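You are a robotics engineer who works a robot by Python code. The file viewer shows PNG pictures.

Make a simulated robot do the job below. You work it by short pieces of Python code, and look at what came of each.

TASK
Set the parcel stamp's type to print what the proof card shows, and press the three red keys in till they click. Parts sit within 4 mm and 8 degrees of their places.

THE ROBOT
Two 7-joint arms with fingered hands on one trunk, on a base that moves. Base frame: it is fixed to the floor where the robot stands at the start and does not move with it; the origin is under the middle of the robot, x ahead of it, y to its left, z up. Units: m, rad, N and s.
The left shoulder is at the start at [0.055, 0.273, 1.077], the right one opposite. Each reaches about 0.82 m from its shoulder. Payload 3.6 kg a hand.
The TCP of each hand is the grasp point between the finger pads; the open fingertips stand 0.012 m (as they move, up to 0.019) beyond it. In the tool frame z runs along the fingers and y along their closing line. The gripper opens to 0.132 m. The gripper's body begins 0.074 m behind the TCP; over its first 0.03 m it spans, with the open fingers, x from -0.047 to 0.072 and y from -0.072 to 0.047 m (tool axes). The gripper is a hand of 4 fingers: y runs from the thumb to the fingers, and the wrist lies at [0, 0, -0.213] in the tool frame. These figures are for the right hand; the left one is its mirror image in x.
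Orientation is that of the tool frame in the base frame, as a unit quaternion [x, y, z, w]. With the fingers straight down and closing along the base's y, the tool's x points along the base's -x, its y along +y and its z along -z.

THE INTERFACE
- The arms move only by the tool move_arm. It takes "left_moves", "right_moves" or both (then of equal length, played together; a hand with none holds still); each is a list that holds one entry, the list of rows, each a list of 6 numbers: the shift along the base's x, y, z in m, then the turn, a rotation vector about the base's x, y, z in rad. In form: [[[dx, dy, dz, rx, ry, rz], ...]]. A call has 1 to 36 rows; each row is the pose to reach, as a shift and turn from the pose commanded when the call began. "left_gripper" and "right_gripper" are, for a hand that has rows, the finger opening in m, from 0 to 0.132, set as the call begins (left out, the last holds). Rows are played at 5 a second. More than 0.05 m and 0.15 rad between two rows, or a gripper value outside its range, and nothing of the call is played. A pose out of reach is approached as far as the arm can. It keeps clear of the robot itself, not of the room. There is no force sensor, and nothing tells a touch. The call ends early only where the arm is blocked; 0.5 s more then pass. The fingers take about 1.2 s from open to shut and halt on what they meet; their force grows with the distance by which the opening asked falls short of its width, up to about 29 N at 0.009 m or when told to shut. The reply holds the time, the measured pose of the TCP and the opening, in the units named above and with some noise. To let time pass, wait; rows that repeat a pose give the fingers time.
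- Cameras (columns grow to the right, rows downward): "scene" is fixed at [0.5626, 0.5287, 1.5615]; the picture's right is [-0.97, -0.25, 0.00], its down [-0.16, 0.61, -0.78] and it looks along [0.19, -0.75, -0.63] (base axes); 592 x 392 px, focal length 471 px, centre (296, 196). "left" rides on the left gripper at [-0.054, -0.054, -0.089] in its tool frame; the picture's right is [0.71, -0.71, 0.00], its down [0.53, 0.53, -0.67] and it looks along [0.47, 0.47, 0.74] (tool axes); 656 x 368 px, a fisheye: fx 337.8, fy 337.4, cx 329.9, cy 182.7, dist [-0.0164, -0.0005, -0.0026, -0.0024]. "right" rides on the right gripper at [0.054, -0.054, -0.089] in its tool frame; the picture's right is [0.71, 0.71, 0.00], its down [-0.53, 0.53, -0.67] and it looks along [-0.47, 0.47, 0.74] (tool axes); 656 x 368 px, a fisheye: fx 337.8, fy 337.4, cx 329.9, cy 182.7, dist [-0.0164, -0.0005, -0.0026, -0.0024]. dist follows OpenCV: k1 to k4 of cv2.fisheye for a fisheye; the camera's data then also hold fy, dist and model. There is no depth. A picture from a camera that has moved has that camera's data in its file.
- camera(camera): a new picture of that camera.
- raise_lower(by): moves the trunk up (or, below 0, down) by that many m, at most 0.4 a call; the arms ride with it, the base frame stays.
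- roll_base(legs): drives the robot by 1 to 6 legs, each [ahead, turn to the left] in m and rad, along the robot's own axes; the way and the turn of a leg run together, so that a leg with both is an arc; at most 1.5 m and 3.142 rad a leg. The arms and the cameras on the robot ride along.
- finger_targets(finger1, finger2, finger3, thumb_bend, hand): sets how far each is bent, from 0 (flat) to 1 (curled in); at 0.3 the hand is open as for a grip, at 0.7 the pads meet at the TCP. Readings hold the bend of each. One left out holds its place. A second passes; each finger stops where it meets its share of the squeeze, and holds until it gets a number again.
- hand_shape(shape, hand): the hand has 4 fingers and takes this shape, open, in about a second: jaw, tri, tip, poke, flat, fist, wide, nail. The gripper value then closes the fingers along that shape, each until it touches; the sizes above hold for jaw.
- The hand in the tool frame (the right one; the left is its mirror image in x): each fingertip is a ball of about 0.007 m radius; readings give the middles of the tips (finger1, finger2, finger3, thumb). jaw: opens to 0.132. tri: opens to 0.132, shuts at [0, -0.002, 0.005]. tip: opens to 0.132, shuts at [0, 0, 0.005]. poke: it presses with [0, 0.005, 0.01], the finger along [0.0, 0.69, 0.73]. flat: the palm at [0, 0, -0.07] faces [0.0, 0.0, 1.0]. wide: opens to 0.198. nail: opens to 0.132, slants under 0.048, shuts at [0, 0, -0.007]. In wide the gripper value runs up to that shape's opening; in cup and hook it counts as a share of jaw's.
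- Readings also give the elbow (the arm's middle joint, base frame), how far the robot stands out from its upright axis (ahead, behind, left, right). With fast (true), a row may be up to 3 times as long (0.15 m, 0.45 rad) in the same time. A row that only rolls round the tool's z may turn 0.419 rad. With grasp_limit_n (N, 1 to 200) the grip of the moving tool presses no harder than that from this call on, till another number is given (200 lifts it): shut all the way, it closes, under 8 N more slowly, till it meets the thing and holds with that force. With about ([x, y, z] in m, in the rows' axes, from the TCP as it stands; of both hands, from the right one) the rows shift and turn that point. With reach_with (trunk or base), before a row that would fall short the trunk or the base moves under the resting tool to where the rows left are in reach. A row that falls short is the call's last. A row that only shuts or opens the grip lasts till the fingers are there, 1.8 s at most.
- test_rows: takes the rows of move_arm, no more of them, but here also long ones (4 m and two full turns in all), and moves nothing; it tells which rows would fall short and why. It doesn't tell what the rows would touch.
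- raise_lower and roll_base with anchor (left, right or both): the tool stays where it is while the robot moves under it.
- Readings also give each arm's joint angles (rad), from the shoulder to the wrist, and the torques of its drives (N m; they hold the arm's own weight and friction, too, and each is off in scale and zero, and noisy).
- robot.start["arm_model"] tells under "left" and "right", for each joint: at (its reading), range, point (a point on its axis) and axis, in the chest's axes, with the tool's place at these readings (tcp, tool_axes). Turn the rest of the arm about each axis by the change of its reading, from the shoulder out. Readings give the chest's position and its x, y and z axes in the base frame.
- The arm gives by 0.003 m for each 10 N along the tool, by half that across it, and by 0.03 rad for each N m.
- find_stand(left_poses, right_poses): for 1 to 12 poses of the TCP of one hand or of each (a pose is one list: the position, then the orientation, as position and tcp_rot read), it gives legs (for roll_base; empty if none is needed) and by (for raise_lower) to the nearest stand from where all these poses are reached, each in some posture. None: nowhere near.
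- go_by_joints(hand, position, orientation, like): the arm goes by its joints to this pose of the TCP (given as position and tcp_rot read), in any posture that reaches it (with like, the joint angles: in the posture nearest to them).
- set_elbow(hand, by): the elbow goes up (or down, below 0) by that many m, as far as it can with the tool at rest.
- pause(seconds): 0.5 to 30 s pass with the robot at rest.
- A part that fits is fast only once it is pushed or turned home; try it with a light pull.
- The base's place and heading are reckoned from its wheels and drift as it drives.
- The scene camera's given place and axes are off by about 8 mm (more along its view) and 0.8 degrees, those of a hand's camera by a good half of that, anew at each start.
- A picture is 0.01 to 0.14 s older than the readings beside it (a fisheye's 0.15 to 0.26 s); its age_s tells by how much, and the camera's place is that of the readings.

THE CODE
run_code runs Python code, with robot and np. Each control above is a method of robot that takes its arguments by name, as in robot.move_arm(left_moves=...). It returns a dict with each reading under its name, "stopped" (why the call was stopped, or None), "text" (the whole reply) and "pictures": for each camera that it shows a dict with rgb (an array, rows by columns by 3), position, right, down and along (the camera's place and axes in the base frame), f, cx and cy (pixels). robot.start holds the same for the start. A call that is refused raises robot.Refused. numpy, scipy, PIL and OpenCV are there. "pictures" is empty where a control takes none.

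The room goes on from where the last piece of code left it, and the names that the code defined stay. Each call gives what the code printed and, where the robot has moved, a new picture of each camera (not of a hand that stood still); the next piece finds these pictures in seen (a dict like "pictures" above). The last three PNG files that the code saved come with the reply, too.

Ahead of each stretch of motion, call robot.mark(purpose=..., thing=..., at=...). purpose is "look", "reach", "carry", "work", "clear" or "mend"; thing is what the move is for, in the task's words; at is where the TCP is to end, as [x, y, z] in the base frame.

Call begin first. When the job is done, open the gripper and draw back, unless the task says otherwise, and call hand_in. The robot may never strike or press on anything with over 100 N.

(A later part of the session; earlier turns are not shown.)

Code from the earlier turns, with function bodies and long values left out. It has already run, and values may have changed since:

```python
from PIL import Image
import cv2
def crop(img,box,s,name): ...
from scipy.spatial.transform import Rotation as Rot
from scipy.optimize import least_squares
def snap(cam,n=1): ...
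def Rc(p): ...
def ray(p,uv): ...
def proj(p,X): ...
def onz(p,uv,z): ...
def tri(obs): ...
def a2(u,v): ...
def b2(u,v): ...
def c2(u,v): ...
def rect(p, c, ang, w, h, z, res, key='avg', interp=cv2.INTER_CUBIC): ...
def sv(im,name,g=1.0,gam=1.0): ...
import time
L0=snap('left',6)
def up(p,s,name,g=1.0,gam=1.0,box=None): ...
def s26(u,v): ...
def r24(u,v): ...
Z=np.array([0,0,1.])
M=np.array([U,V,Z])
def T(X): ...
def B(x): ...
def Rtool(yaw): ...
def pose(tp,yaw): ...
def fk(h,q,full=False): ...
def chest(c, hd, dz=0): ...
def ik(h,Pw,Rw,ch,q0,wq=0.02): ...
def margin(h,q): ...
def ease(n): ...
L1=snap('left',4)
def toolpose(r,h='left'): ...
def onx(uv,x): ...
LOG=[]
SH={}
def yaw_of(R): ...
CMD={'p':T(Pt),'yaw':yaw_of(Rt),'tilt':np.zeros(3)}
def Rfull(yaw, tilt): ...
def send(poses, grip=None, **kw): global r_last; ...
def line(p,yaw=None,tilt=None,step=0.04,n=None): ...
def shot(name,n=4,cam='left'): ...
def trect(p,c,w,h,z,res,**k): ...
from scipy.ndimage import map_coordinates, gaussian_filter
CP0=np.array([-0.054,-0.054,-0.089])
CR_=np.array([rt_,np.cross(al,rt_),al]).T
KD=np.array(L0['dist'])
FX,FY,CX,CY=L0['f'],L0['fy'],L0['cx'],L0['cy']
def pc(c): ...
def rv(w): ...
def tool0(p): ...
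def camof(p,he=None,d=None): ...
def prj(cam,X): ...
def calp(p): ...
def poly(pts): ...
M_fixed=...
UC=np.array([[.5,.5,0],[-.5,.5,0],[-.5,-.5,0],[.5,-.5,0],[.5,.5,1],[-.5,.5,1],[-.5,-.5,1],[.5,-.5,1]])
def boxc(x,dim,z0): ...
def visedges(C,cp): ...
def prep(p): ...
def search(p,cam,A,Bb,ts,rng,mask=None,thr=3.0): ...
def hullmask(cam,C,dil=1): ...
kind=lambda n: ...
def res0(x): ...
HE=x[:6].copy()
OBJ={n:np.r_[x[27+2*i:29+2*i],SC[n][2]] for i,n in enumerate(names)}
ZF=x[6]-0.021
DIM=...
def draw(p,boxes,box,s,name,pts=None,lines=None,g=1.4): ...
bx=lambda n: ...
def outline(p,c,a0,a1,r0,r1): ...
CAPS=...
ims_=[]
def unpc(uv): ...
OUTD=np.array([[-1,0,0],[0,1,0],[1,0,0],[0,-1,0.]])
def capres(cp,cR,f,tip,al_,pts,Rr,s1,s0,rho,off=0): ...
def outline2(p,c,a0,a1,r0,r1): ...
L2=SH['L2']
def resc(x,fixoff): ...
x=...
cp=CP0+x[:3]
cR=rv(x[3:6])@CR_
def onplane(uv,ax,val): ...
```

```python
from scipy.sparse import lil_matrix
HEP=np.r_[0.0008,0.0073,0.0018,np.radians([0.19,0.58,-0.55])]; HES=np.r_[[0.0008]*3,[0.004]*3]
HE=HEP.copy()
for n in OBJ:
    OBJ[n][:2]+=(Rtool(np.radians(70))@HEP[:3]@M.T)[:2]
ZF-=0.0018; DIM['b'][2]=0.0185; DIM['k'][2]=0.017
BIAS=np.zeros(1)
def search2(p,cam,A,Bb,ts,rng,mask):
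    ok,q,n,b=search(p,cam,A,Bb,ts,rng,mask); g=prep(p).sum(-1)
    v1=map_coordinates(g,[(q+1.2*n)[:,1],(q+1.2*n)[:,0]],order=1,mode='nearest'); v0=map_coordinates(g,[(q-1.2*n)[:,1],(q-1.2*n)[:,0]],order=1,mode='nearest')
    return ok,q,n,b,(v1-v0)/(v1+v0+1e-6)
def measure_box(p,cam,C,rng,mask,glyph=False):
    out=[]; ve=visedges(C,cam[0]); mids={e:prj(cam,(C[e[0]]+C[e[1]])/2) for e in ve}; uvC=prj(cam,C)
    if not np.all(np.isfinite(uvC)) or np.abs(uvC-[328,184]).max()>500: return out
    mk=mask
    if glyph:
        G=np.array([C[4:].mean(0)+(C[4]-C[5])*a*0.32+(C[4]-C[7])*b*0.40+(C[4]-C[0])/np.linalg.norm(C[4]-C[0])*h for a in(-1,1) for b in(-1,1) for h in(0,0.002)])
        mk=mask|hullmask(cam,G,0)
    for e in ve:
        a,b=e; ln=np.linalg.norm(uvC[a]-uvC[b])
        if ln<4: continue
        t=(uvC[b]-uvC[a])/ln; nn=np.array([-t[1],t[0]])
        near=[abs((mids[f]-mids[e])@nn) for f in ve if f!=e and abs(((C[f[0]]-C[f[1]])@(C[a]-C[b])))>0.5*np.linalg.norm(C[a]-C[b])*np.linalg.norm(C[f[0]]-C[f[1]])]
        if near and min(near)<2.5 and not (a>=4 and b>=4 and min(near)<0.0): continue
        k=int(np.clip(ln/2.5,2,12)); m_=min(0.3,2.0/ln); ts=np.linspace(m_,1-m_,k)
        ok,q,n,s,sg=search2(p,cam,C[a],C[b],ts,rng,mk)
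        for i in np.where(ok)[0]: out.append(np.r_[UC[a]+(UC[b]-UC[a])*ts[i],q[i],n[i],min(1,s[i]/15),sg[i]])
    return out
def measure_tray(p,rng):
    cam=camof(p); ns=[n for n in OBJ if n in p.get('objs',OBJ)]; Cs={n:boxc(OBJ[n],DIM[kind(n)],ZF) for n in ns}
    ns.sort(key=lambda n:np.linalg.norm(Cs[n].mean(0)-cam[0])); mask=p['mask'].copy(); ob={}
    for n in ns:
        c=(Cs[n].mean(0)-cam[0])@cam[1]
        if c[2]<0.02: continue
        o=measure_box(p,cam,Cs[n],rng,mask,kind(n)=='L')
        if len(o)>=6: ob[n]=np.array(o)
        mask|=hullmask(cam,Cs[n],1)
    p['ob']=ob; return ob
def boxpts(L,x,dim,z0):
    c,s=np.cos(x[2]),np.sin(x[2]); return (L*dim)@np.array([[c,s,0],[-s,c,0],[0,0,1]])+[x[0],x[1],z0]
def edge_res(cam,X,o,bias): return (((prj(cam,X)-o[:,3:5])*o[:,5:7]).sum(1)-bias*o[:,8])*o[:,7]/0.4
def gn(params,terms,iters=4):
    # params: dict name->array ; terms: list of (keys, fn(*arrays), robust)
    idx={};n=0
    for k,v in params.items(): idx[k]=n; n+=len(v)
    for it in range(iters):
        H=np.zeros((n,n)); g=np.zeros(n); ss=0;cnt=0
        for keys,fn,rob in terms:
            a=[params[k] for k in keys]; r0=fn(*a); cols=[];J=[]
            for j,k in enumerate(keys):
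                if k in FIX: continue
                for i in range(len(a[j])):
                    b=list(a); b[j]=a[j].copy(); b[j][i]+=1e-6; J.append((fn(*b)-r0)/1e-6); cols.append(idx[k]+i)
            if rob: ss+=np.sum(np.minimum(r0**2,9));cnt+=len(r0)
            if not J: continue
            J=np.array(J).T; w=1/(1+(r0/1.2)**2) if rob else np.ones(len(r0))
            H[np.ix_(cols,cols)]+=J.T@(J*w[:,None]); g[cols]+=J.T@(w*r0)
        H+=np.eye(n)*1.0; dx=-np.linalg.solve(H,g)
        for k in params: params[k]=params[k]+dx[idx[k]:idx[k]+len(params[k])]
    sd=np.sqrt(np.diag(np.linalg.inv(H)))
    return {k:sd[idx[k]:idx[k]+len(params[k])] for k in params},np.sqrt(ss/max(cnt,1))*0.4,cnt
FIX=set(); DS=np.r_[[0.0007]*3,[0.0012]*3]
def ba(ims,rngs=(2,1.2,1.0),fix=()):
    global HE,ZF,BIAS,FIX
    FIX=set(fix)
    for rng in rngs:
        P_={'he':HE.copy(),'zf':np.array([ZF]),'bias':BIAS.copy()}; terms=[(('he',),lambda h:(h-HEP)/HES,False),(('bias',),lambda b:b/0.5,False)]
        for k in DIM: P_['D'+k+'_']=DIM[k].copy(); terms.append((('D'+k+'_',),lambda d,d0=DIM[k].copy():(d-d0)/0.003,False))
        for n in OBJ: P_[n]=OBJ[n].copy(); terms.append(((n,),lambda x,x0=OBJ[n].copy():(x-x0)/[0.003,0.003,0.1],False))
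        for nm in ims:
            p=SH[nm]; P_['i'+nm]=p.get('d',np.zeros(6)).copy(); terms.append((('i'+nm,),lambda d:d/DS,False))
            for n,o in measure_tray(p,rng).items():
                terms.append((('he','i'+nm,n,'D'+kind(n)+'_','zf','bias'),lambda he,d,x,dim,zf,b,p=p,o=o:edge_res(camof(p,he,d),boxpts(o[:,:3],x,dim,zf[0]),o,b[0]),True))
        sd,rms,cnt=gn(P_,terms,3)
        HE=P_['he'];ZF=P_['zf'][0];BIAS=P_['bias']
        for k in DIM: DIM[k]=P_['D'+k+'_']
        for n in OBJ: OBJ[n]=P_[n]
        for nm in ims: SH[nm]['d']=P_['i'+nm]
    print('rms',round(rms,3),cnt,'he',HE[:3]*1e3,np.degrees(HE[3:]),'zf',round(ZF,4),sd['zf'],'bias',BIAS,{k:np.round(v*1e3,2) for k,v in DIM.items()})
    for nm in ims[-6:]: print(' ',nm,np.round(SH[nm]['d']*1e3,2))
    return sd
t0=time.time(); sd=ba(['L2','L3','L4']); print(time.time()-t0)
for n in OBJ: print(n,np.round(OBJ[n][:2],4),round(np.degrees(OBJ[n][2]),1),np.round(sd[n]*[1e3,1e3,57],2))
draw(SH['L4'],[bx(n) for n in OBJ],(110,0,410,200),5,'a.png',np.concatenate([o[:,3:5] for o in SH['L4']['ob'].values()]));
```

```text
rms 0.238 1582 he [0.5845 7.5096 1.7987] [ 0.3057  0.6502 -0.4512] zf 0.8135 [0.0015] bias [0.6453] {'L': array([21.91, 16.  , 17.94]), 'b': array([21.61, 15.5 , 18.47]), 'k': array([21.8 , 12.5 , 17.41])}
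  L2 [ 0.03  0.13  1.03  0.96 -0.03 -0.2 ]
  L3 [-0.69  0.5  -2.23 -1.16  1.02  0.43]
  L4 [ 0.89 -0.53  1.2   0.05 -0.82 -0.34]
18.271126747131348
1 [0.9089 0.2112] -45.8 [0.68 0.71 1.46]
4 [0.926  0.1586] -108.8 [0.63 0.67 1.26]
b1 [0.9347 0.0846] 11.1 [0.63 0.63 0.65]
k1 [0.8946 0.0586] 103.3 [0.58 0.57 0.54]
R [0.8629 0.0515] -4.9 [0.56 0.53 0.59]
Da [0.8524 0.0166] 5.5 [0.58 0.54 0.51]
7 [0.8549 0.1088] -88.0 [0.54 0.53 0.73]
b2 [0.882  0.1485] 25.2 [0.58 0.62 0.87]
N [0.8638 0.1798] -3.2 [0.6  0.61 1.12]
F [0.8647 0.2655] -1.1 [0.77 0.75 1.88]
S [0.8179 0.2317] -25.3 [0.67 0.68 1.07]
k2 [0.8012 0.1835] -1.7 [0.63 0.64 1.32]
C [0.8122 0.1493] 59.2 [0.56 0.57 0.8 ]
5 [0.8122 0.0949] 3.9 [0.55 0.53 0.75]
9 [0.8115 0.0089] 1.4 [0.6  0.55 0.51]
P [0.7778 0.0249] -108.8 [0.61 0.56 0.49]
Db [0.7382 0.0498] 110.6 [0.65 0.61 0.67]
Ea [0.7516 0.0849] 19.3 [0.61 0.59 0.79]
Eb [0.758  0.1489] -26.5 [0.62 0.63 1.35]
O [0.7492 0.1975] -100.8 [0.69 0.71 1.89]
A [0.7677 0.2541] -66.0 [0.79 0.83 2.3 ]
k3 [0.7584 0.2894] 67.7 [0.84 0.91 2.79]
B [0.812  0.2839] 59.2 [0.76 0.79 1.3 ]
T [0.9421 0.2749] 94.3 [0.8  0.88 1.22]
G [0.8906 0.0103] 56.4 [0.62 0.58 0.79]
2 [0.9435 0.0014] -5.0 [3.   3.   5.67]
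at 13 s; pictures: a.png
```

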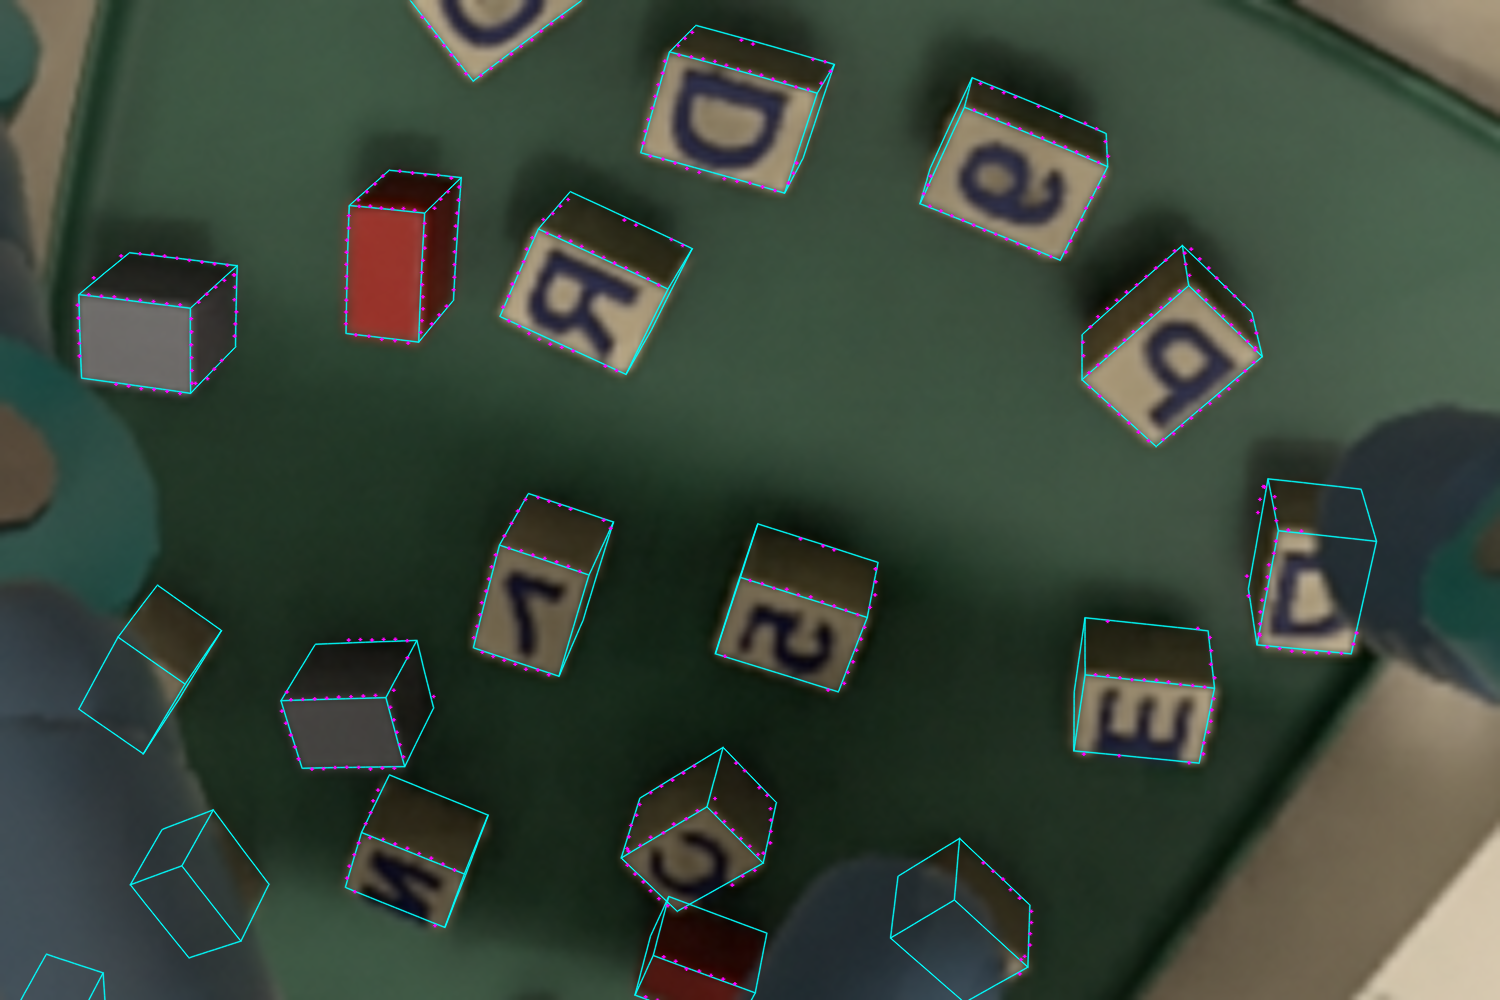

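```python
def ease2(n):
    s=np.arange(1,n+1)/n; return s**3*(10-15*s+6*s*s)*0.7+0.3*(1-(1-s)**2)
def line(p,yaw=None,tilt=None,step=0.045,n=None):
    p=np.array(p,float); yaw=CMD['yaw'] if yaw is None else yaw; tilt=CMD['tilt'] if tilt is None else np.array(tilt,float)
    if n is None: n=max(3,int(np.ceil(1.7*max(np.linalg.norm(p-CMD['p'])/step,(abs(yaw-CMD['yaw'])+np.linalg.norm(tilt-CMD['tilt']))/0.145))))
    return [(CMD['p']+(p-CMD['p'])*s,CMD['yaw']+(yaw-CMD['yaw'])*s,CMD['tilt']+(tilt-CMD['tilt'])*s) for s in ease2(n)]
def toolest(p):
    P_,R_=p['t0']; d=p['d']; R_=rv(d[3:])@R_; return P_+d[:3],R_
def yawT(R): return np.arctan2(R[1,1],R[0,1])
def report(p):
    P_,R_=toolest(p); c=p['cmd']; er=Rot.from_matrix(R_@(M@Rfull(c['yaw'],c['tilt'])).T).as_rotvec()
    print('vis-cmd',np.round((P_-c['p'])*1e3,2),np.round(np.degrees(er),2),'| cam-cmd',np.round((p['t0'][0]-c['p'])*1e3,1),'| tcp-cmd',np.round((T(p['read']['left_position'])-c['p'])*1e3,1))
    return P_-c['p'],er
r=send(line((OBJ['P'][0],OBJ['P'][1],0.862),OBJ['P'][2]+np.pi,n=6))
p=shot('L5',5); p['mask']=SH['L4']['mask']
TR=['L2','L3','L4','L5']
sd=ba(TR,(4,2,1.2,1.0))
for nm in TR[1:]: report(SH[nm])
print(OBJ['P'],np.degrees(OBJ['P'][2]))
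draw(p,[bx(n) for n in OBJ],(130,0,480,280),4,'a.png',np.concatenate([o[:,3:5] for o in p['ob'].values()]));
```

```text
t 14.8 n 6 at [0.7772 0.0228 0.8639] err mm [-0.6 -2.1  1.9] deg [ 0.23 -0.02 -0.14] gap 0.0352 
rms 0.272 1814 he [0.7249 7.4069 1.7992] [ 0.186   0.6807 -0.5407] zf 0.8154 [0.0012] bias [0.7663] {'L': array([21.64, 15.73, 17.84]), 'b': array([21.39, 15.33, 18.42]), 'k': array([21.66, 12.41, 17.51])}
  L2 [ 0.13 -0.06  0.6   0.46  0.09 -1.03]
  L3 [-0.69  0.46 -1.84 -1.78  1.08 -0.57]
  L4 [ 0.93 -0.39  1.72 -0.14 -0.93 -1.48]
  L5 [-0.29  0.04 -0.48  1.53 -0.08  3.08]
vis-cmd [ 0.4  -0.56 -0.83] [ 0.03 -0.03  0.01] | cam-cmd [ 1.1 -1.   1. ] | tcp-cmd [ 1.1 -0.4 -0.5]
vis-cmd [-0.34  0.47  3.67] [ 0.2  -0.04  0.04] | cam-cmd [-1.3  0.9  1.9] | tcp-cmd [-1.7  1.4  0.2]
vis-cmd [-1.69 -1.41  0.8 ] [0.32 0.01 0.  ] | cam-cmd [-1.4 -1.5  1.3] | tcp-cmd [-0.6 -2.1  1.9]
[ 0.7779  0.025  -1.9015] -108.94595879521579
at 15 s; pictures: scene, left, a.png
```

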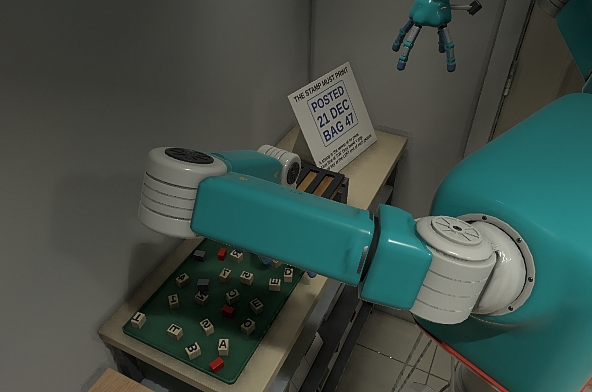

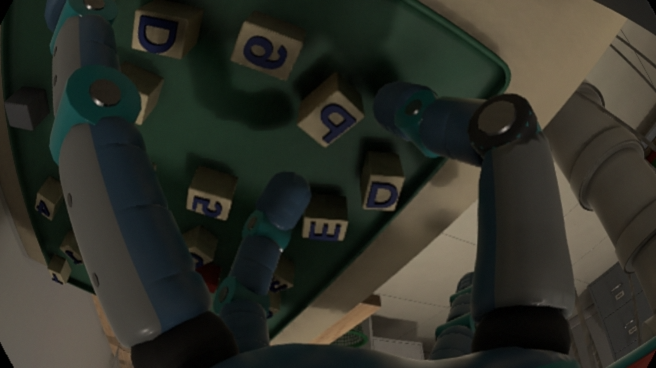

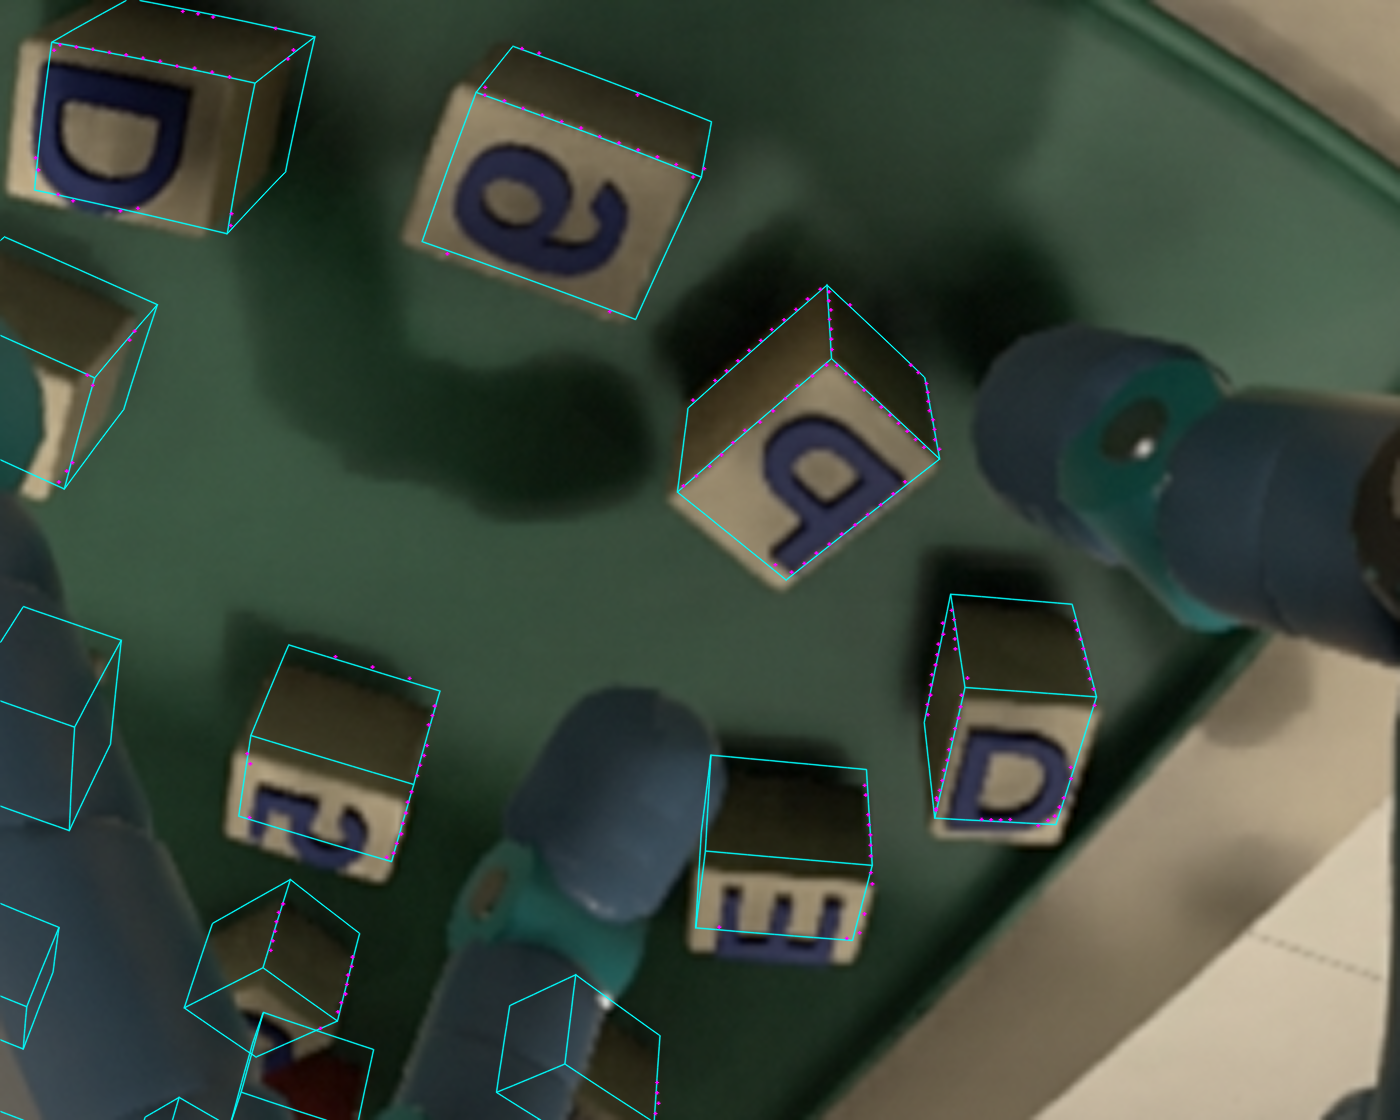

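```python
def grad(p):
    if 'gx' not in p:
        g=np.log(np.stack([gaussian_filter(p['avg'][...,k],1.0) for k in range(3)],-1)+15)
        p['gx']=np.gradient(g,axis=1); p['gy']=np.gradient(g,axis=0)
    return p['gx'],p['gy']
def score(p,cam,X,Tn,mask):
    gx,gy=grad(p); uv=prj(cam,X); tn=prj(cam,X+Tn*1e-4)-uv; tn/=np.linalg.norm(tn,axis=-1,keepdims=True)+1e-12
    ok=(uv[...,0]>1)&(uv[...,0]<654)&(uv[...,1]>1)&(uv[...,1]<366); q=np.clip(np.round(uv).astype(int),0,[655,367]); ok&=mask[q[...,1],q[...,0]]==0
    gg=-gx[q[...,1],q[...,0]]*tn[...,1:2]+gy[q[...,1],q[...,0]]*tn[...,0:1]
    return (np.sqrt(np.minimum(np.linalg.norm(gg,axis=-1),0.4))*ok).sum(-1)
def segpts(segs,step=0.003):
    X=[];Tn=[]
    for A_,B_ in segs:
        ln=np.linalg.norm(B_-A_); k=max(2,int(ln/step))
        for t in (np.arange(k)+.5)/k: X.append(A_+(B_-A_)*t); Tn.append((B_-A_)/ln)
    return np.array(X),np.array(Tn)
def coarse(p,segs,w=0.005,st=0.001,mask=None):
    mask=p['mask'] if mask is None else mask
    X,Tn=segpts(segs); d=p.get('d',np.zeros(6)).copy()
    for w_,s_ in ((w,st),(st,st/3)):
        cam=camof(p,d=d); uv=prj(cam,X); k=(np.abs(uv-[328,184])<[345,200]).all(1)&(((X-cam[0])@cam[1])[:,2]>0.02)
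        a=np.arange(-w_,w_+1e-9,s_); G=np.stack(np.meshgrid(a,a,a),-1).reshape(-1,3)
        sc=np.concatenate([score(p,cam,X[k][None]-Gc[:,None],Tn[k][None],mask) for Gc in np.array_split(G,8)]); d[:3]+=G[np.argmax(sc)]
    p['d']=d; return d
def traysegs(p,maxd=0.25):
    cam=camof(p); out=[]
    for n in OBJ:
        if n not in p.get('objs',OBJ): continue
        C=bx(n)
        if np.linalg.norm(C.mean(0)-cam[0])<maxd: out+=[(C[a],C[b]) for a,b in visedges(C,cam[0])]
    return out
p=SH['L5']; p['d']=np.zeros(6); print(coarse(p,traysegs(p),0.006))
sd=ba(TR,(2,1.5,1.2,1.0))
for nm in TR[1:]: report(SH[nm])
print(OBJ['P'],np.degrees(OBJ['P'][2]))
draw(p,[bx(n) for n in OBJ],(130,0,480,280),4,'a.png',np.concatenate([o[:,3:5] for o in p['ob'].values()]));
```

```text
[-0.0013  0.0013 -0.0047  0.      0.      0.    ]
rms 0.243 2222 he [1.0741 7.8028 1.7972] [ 0.174   0.5466 -0.6225] zf 0.8197 [0.0011] bias [0.5783] {'L': array([21.67, 15.8 , 17.33]), 'b': array([21.52, 15.58, 17.45]), 'k': array([21.61, 12.41, 16.8 ])}
  L2 [-0.07  0.33  0.13  0.49  0.29 -0.21]
  L3 [-0.71  0.31 -1.5  -0.76  1.08  0.06]
  L4 [ 1.36 -0.93  3.45  0.68  0.16 -0.49]
  L5 [-0.62  0.74 -2.08 -0.47 -1.63  0.78]
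vis-cmd [ 0.38 -0.71 -0.49] [ 0.09 -0.03  0.04] | cam-cmd [ 1.1 -1.   1. ] | tcp-cmd [ 1.1 -0.4 -0.5]
vis-cmd [ 0.09 -0.07  5.4 ] [0.24 0.02 0.09] | cam-cmd [-1.3  0.9  1.9] | tcp-cmd [-1.7  1.4  0.2]
vis-cmd [-2.02 -0.72 -0.8 ] [ 0.2  -0.08 -0.13] | cam-cmd [-1.4 -1.5  1.3] | tcp-cmd [-0.6 -2.1  1.9]
[ 0.779   0.024  -1.9086] -109.35551167382438
at 15 s; pictures: a.png
```

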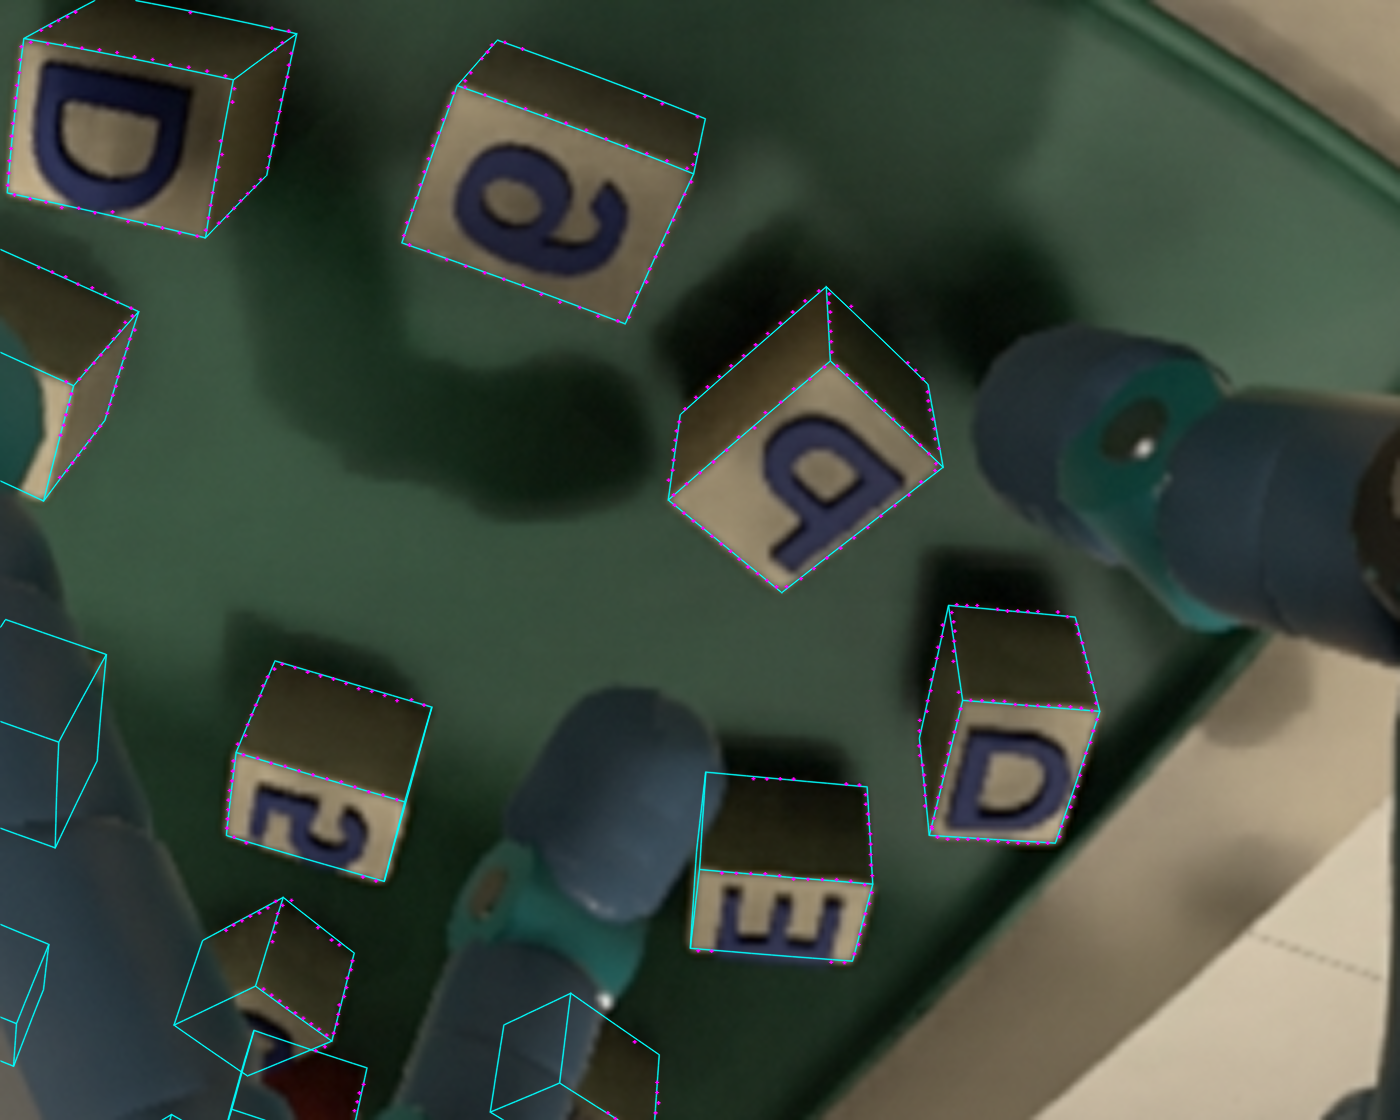

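```python
def ba(ims,rngs=(2,1.2,1.0),fix=(),quiet=False):
    global HE,ZF,BIAS,FIX
    FIX=set(fix)
    for rng in rngs:
        P_={'he':HE.copy(),'zf':np.array([ZF]),'bias':BIAS.copy()}; terms=[(('he',),lambda h:(h-HEP)/HES,False),(('bias',),lambda b:b/0.5,False)]
        for k in DIM: P_['D'+k+'_']=DIM[k].copy(); terms.append((('D'+k+'_',),lambda d,d0=DIM[k].copy():(d-d0)/0.003,False))
        for n in OBJ: P_[n]=OBJ[n].copy(); terms.append(((n,),lambda x,x0=OBJ[n].copy():(x-x0)/[0.003,0.003,0.1],False))
        for nm in ims:
            p=SH[nm]; P_['i'+nm]=p.get('d',np.zeros(6)).copy(); terms.append((('i'+nm,),lambda d,s=p.get('ds',DS):d/s,False))
            for n,o in measure_tray(p,rng).items():
                terms.append((('he','i'+nm,n,'D'+kind(n)+'_','zf','bias'),lambda he,d,x,dim,zf,b,p=p,o=o:edge_res(camof(p,he,d),boxpts(o[:,:3],x,dim,zf[0]),o,b[0]),True))
        sd,rms,cnt=gn(P_,terms,3)
        HE=P_['he'];ZF=P_['zf'][0];BIAS=P_['bias']
        for k in DIM: DIM[k]=P_['D'+k+'_']
        for n in OBJ: OBJ[n]=P_[n]
        for nm in ims: SH[nm]['d']=P_['i'+nm]
    if not quiet:
        print('rms',round(rms,3),cnt,'he',HE[:3]*1e3,np.degrees(HE[3:]),'zf',round(ZF,4),sd['zf'],'bias',BIAS,{k:np.round(v*1e3,2) for k,v in DIM.items()})
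        for nm in ims[-6:]: print(' ',nm,np.round(SH[nm]['d']*1e3,2))
    return sd
SH['L4']['ds']=np.r_[0.002,0.002,0.005,[0.002]*3]; SH['L3']['ds']=np.r_[0.001,0.001,0.0015,[0.0015]*3]
sd=ba(TR,(1.2,1.0))
for nm in TR[1:]: report(SH[nm])
print(OBJ['P'],np.degrees(OBJ['P'][2]))
for l in LOG: 
    q=np.array(l[0]['left_joint angles']); cp_=np.array(l[0]['chest position']); cR_=np.array(l[0]['chest axes']).T
    print(np.round((T(cp_+cR_@fk('left',q)[0])-l[1]['p'])*1e3,1),cp_)
```

```text
rms 0.243 2215 he [1.2252 7.8709 1.8002] [ 0.1736  0.5382 -0.6197] zf 0.8218 [0.0012] bias [0.5737] {'L': array([21.62, 15.75, 17.27]), 'b': array([21.44, 15.54, 17.4 ]), 'k': array([21.54, 12.35, 16.8 ])}
  L2 [ 0.08  0.31  0.36  0.62  0.09 -0.36]
  L3 [-0.44  0.04 -0.69 -0.29  1.17 -0.05]
  L4 [ 1.86 -1.23  5.09 -0.01  1.35 -0.36]
  L5 [-0.23  0.34 -0.31 -0.54 -1.48  0.65]
vis-cmd [ 0.65 -0.99  0.32] [ 0.12 -0.02  0.04] | cam-cmd [ 1.1 -1.   1. ] | tcp-cmd [ 1.1 -0.4 -0.5]
vis-cmd [ 0.59 -0.37  7.04] [0.2  0.09 0.1 ] | cam-cmd [-1.3  0.9  1.9] | tcp-cmd [-1.7  1.4  0.2]
vis-cmd [-1.63 -1.12  0.97] [ 0.2  -0.07 -0.14] | cam-cmd [-1.4 -1.5  1.3] | tcp-cmd [-0.6 -2.1  1.9]
[ 0.7793  0.0236 -1.9088] -109.36788710566348
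[ 0.7 -0.6  1.7] [ 0.3071 -0.0758  1.1493]
[-1.   1.4  1.3] [ 0.3072 -0.0758  1.1493]
[-1.7 -0.9  4.1] [ 0.3068 -0.0748  1.1481]
at 15 s; pictures: none, as the robot has not moved
```

```python
def loc(p,rngs=(2,1.2,1.0),w=0.004):
    # pose of one picture against the fixed tray map
    global FIX
    p['d']=np.zeros(6); coarse(p,traysegs(p),w); FIX=set()
    for rng in rngs:
        P_={'d':p['d'].copy()}; terms=[(('d',),lambda d:d/np.r_[[0.003]*3,[0.0015]*3],False)]
        for n,o in measure_tray(p,rng).items():
            X=boxpts(o[:,:3],OBJ[n],DIM[kind(n)],ZF); terms.append((('d',),lambda d,X=X,o=o:edge_res(camof(p,HE,d),X,o,BIAS[0]),True))
        sd,rms,cnt=gn(P_,terms,3); p['d']=P_['d']
    print('loc rms',round(rms,2),cnt,'d',np.round(p['d']*1e3,2)); return report(p)
e,er=report(SH['L5'])
ZG=ZF+DIM['L'][2]-0.0035+0.005
tgt=np.r_[OBJ['P'][:2],ZG]
r=send(line(tgt-e,OBJ['P'][2]+np.pi-er[2],n=4))
p=shot('L6',5); p['mask']=SH['L4']['mask']; e,er=loc(p); print('to go',(tgt-toolest(p)[0])*1e3)
draw(p,[bx(n) for n in OBJ],(130,0,480,280),4,'a.png',np.concatenate([o[:,3:5] for o in p['ob'].values()]));
```

```text
vis-cmd [-1.63 -1.12  0.97] [ 0.2  -0.07 -0.14] | cam-cmd [-1.4 -1.5  1.3] | tcp-cmd [-0.6 -2.1  1.9]
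t 15.9 n 4 at [0.7794 0.024  0.8395] err mm [-1.6 -0.7 -0.1] deg [ 0.23 -0.02  0.41] gap 0.0352 
loc rms 0.24 619 d [ 0.32  1.29 -0.98 -1.24 -1.33  0.11]
vis-cmd [-0.65  0.46 -0.38] [ 0.18 -0.06  0.28] | cam-cmd [-1.  -0.8  0.6] | tcp-cmd [-1.6 -0.7 -0.1]
to go [-0.9827 -1.5766  1.355 ]
at 16 s; pictures: scene, left, a.png
```

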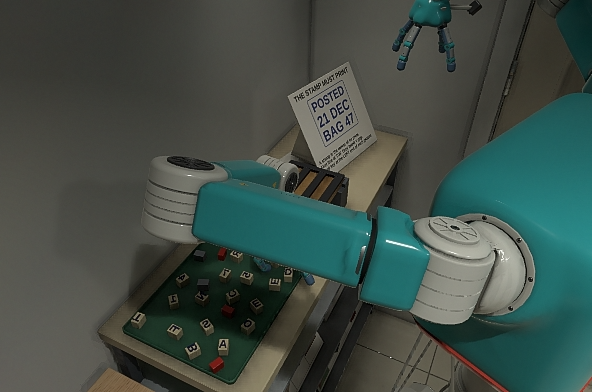

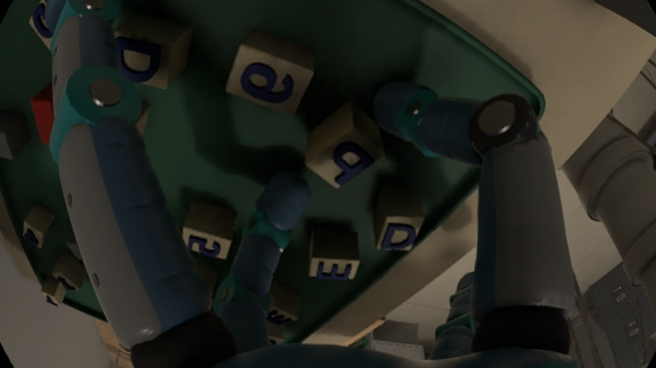

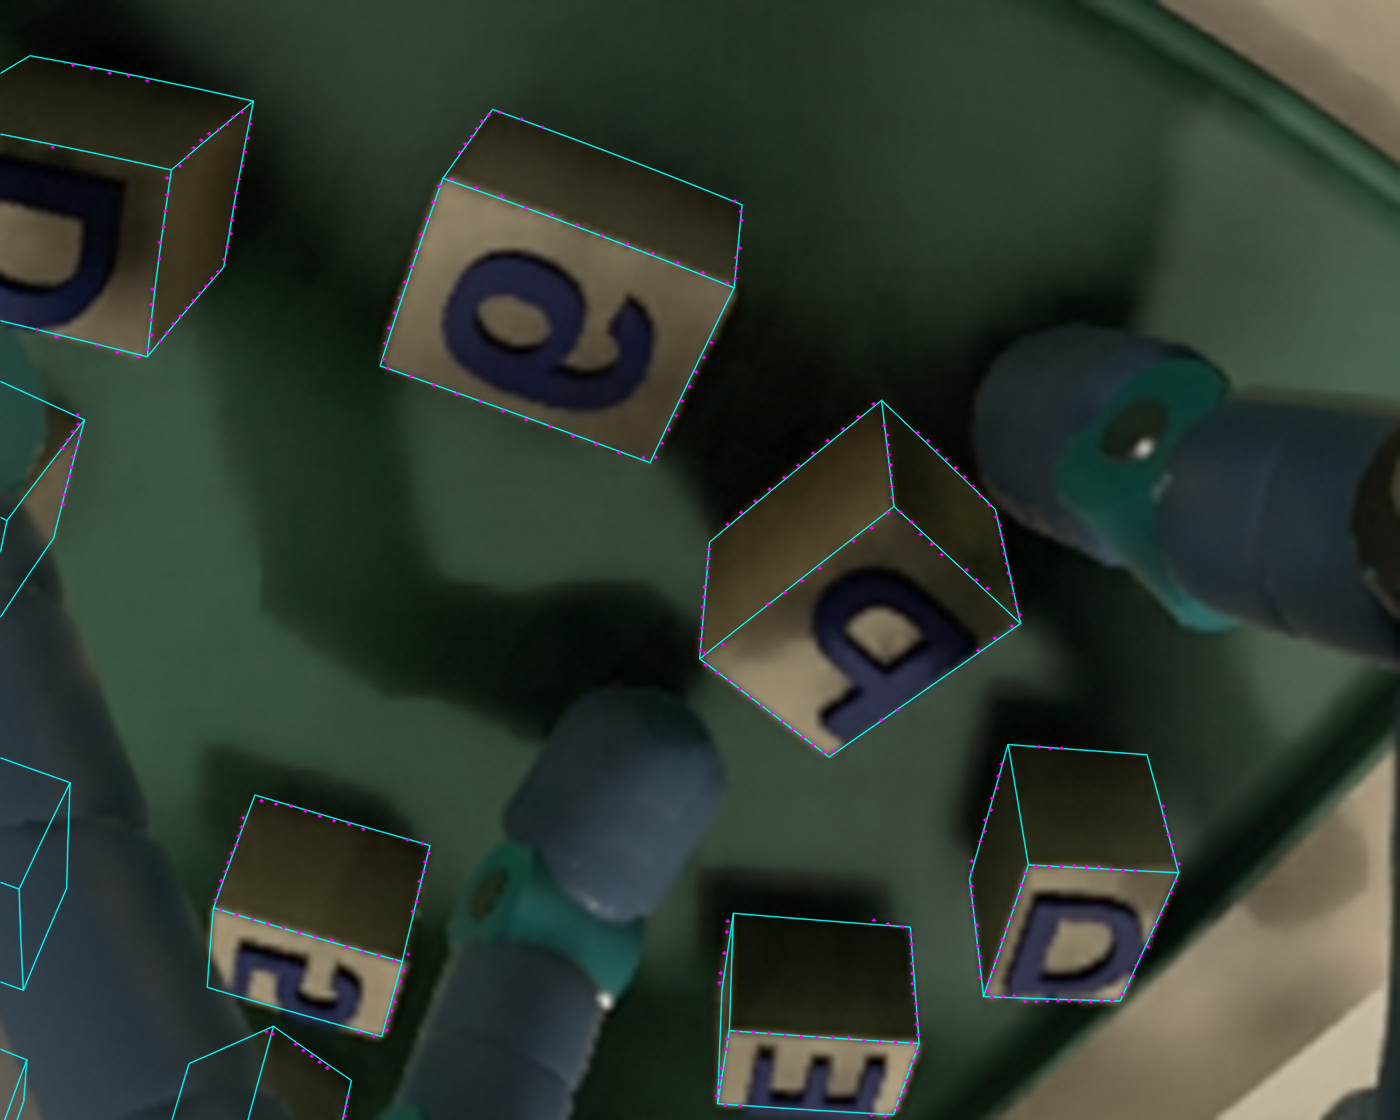

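```python
c=tgt-np.array([-0.0007,0.0002,-0.0003]); yw=OBJ['P'][2]+np.pi-np.radians(0.1)
r=send([(c,yw,np.zeros(3))]*4,grip=0.018)
print(r['left_fingertips'],r['left_bend'])
p=shot('L7',5); up(p,5,'a.png',1.6,0.8,(220,50,500,290))
```

```text
t 17.2 n 4 at [0.7799 0.0219 0.8403] err mm [-0.1 -1.5 -0.6] deg [ 0.11 -0.01  0.07] gap 0.0206 
[[-0.0909, -0.0004, -0.0042], [-0.0003, 0.017, 0.0041], [0.0908, -0.0003, -0.0051], [-0.0003, -0.0141, 0.0046]] [0.11, 0.64, 0.11, 0.65]
at 17 s; pictures: scene, left, a.png
```

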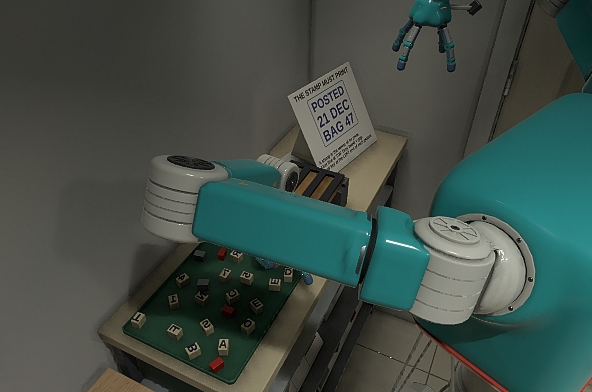

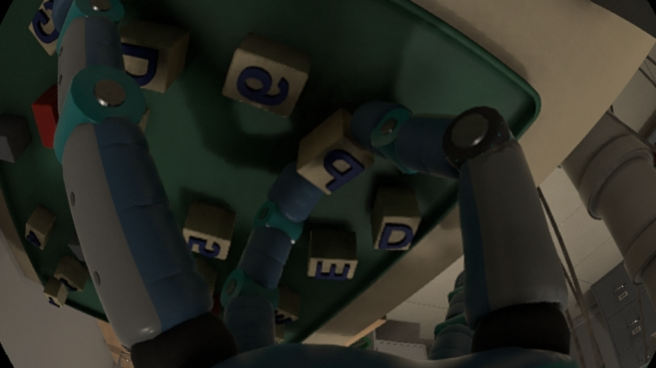

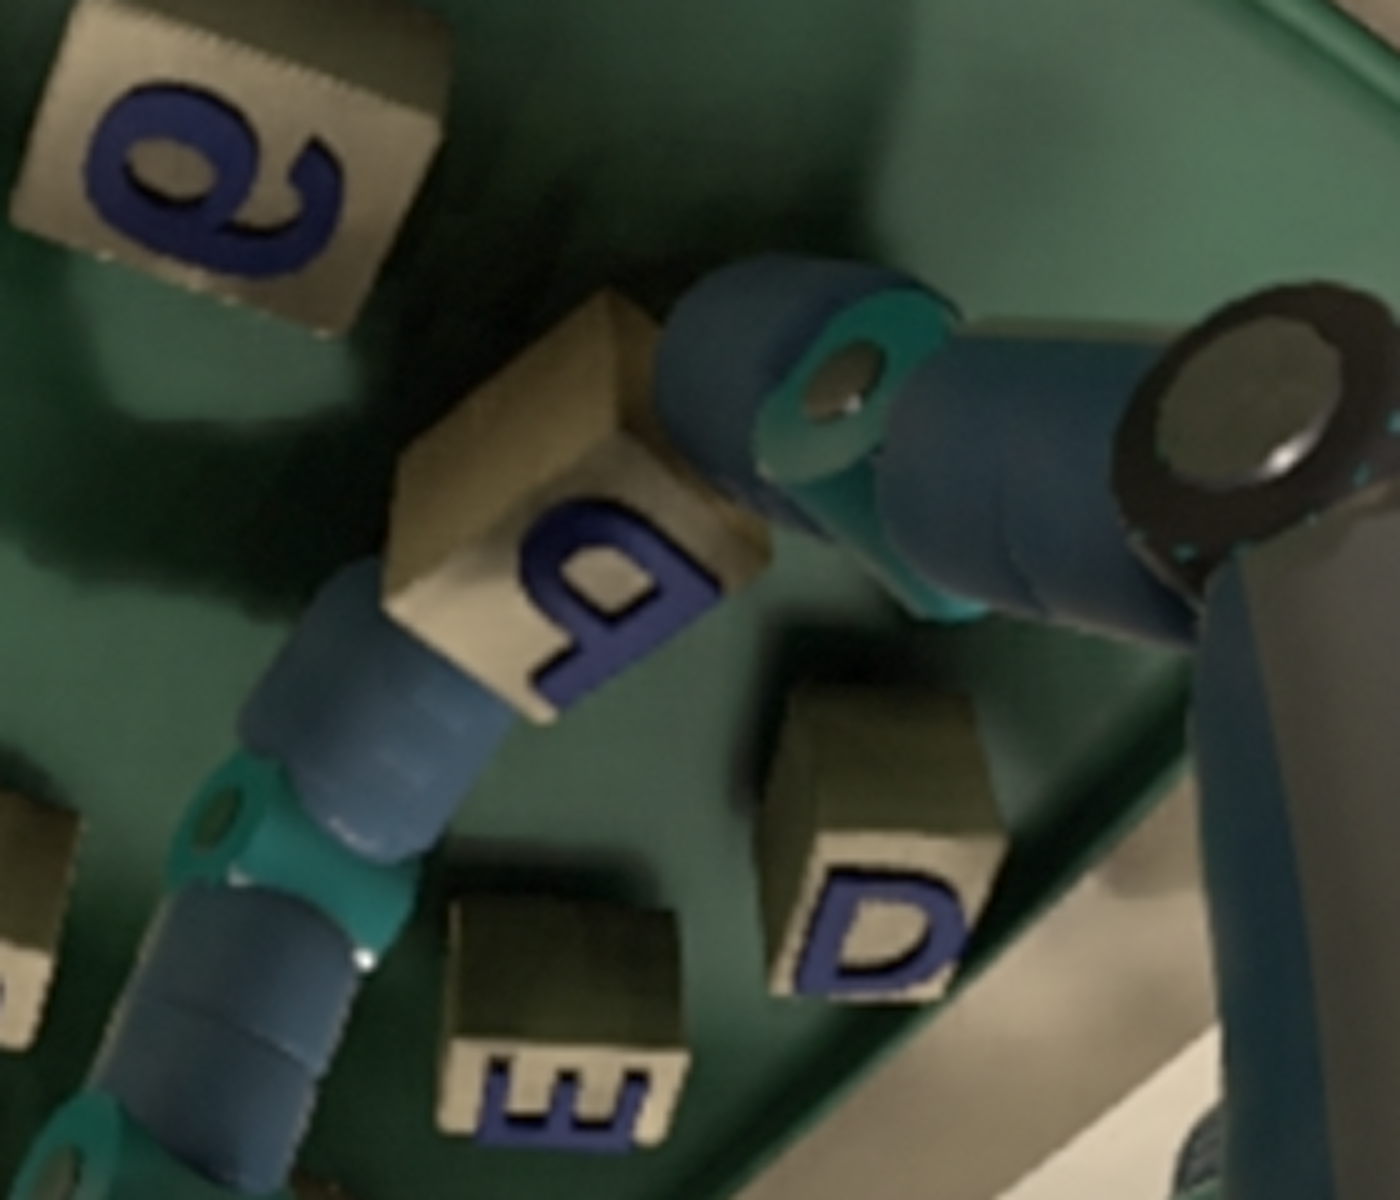

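```python
z5=lambda pts:[((220+a/5)*2.4,(50+b/5)*2.4) for a,b in pts]
M_thumb=poly(z5([(645,360),(670,295),(770,245),(900,255),(970,310),(1190,315),(1230,280),(1340,275),(1500,420),(1600,1300),(1200,1300),(1180,660),(930,630),(820,545),(715,500),(655,430)]))
M_f2=poly(z5([(380,555),(380,610),(520,715),(450,840),(410,930),(330,1100),(300,1400),(0,1400),(10,1130),(160,880),(235,720),(310,600)]))
M_f1=poly([(100,0),(310,0),(310,170),(360,220),(355,300),(430,500),(495,650),(530,720),(600,820),(300,880),(200,690),(110,380)])
M_grip=cv2.dilate(M_fixed|M_thumb|M_f1,np.ones((3,3),np.uint8))
def heldC(h,dim):
    # h: centre of the top face in the tool frame (3) and rotation vector; box axes: length = tool y, up = -tool z
    R=rv(h[3:])@np.array([[0,1,0],[1,0,0],[0,0,-1.]]).T
    return ((UC-[0,0,1])*dim)@R.T+h[:3]
def heldpts(L,h,dim):
    R=rv(h[3:])@np.array([[0,1,0],[1,0,0],[0,0,-1.]]).T
    return ((L-[0,0,1])*dim)@R.T+h[:3]
def camtool(): return CP0+HE[:3],rv(HE[3:])@CR_
def inhand(ps,k,h0=None,mask=None,prior=(0.003,0.003,0.002,0.05,0.08,0.08)):
    global FIX
    ps=ps if isinstance(ps,list) else [ps]; mask=M_grip if mask is None else mask
    cam=camtool(); dim=DIM[k]; h=np.array([0,0,0.0015,0,0,0.]) if h0 is None else h0.copy(); hp=h.copy(); FIX=set()
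    best=None
    a=np.arange(-0.003,0.0031,0.0005); G=np.stack(np.meshgrid(a,a,a[2:-2]),-1).reshape(-1,3)
    for rz in (-0.06,0,0.06):
      for ry in (-0.08,0,0.08):
        h1=h+[0,0,0,0,ry,rz]; C=heldC(h1,dim); X,Tn=segpts([(C[a_],C[b_]) for a_,b_ in visedges(C,cam[0])],0.002)
        sc=sum(score(p,cam,X[None]+G[:,None],Tn[None],mask) for p in ps)*(1-0.01*np.sum((G/0.003)**2,1)); j=np.argmax(sc)
        if best is None or sc[j]>best[0]: best=(sc[j],h1+np.r_[G[j],0,0,0])
    h=best[1]
    for rng in (2.5,1.5,1.0):
        o=np.concatenate([np.array(measure_box(p,cam,heldC(h,dim),rng,mask,k=='L')) for p in ps]); P_={'h':h}
        sd,rms,cnt=gn(P_,[(('h',),lambda x:(x-hp)/prior,False),(('h',),lambda x:edge_res(cam,heldpts(o[:,:3],x,dim),o,BIAS[0]),True)],4); h=P_['h']
    print('in hand mm',np.round(h[:3]*1e3,2),'deg',np.round(np.degrees(h[3:]),2),'sd',np.round(sd['h']*([1e3]*3+[57]*3),2),'rms',round(rms,2),cnt)
    for p in ps: p['ho']=o; p['h']=h; p['hk']=k
    return h
def heldW(p,h=None):
    P_,R_=toolest(p); return heldC(p['h'] if h is None else h,DIM[p['hk']])@R_.T+P_
p=SH['L7']; p['objs']=[n for n in OBJ if n!='P']; p['d']=np.zeros(6); camof(p)
h=inhand(p,'L'); p['mask']=M_grip|M_f2|hullmask(camtool(),heldC(h,DIM['L']),2); loc(p)
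print(heldW(p)[:4].mean(0),OBJ['P'],ZF)
draw(p,[heldW(p)],(260,70,440,230),7,'a.png',p['ho'][:,3:5]);
```

```text
in hand mm [0.64 2.66 0.36] deg [ 1.42 -0.5   0.19] sd [0.18 0.17 0.31 0.4  0.3  0.27] rms 0.16 80
loc rms 0.25 517 d [ 0.55  1.28 -3.03 -1.03 -2.39 -0.88]
vis-cmd [-0.28  0.16 -0.84] [ 0.2  -0.04  0.05] | cam-cmd [-0.8 -1.1  2.2] | tcp-cmd [-0.1 -1.5 -0.6]
[0.7801 0.0259 0.8224] [ 0.7793  0.0236 -1.9088] 0.8218026614433411
at 17 s; pictures: a.png
```

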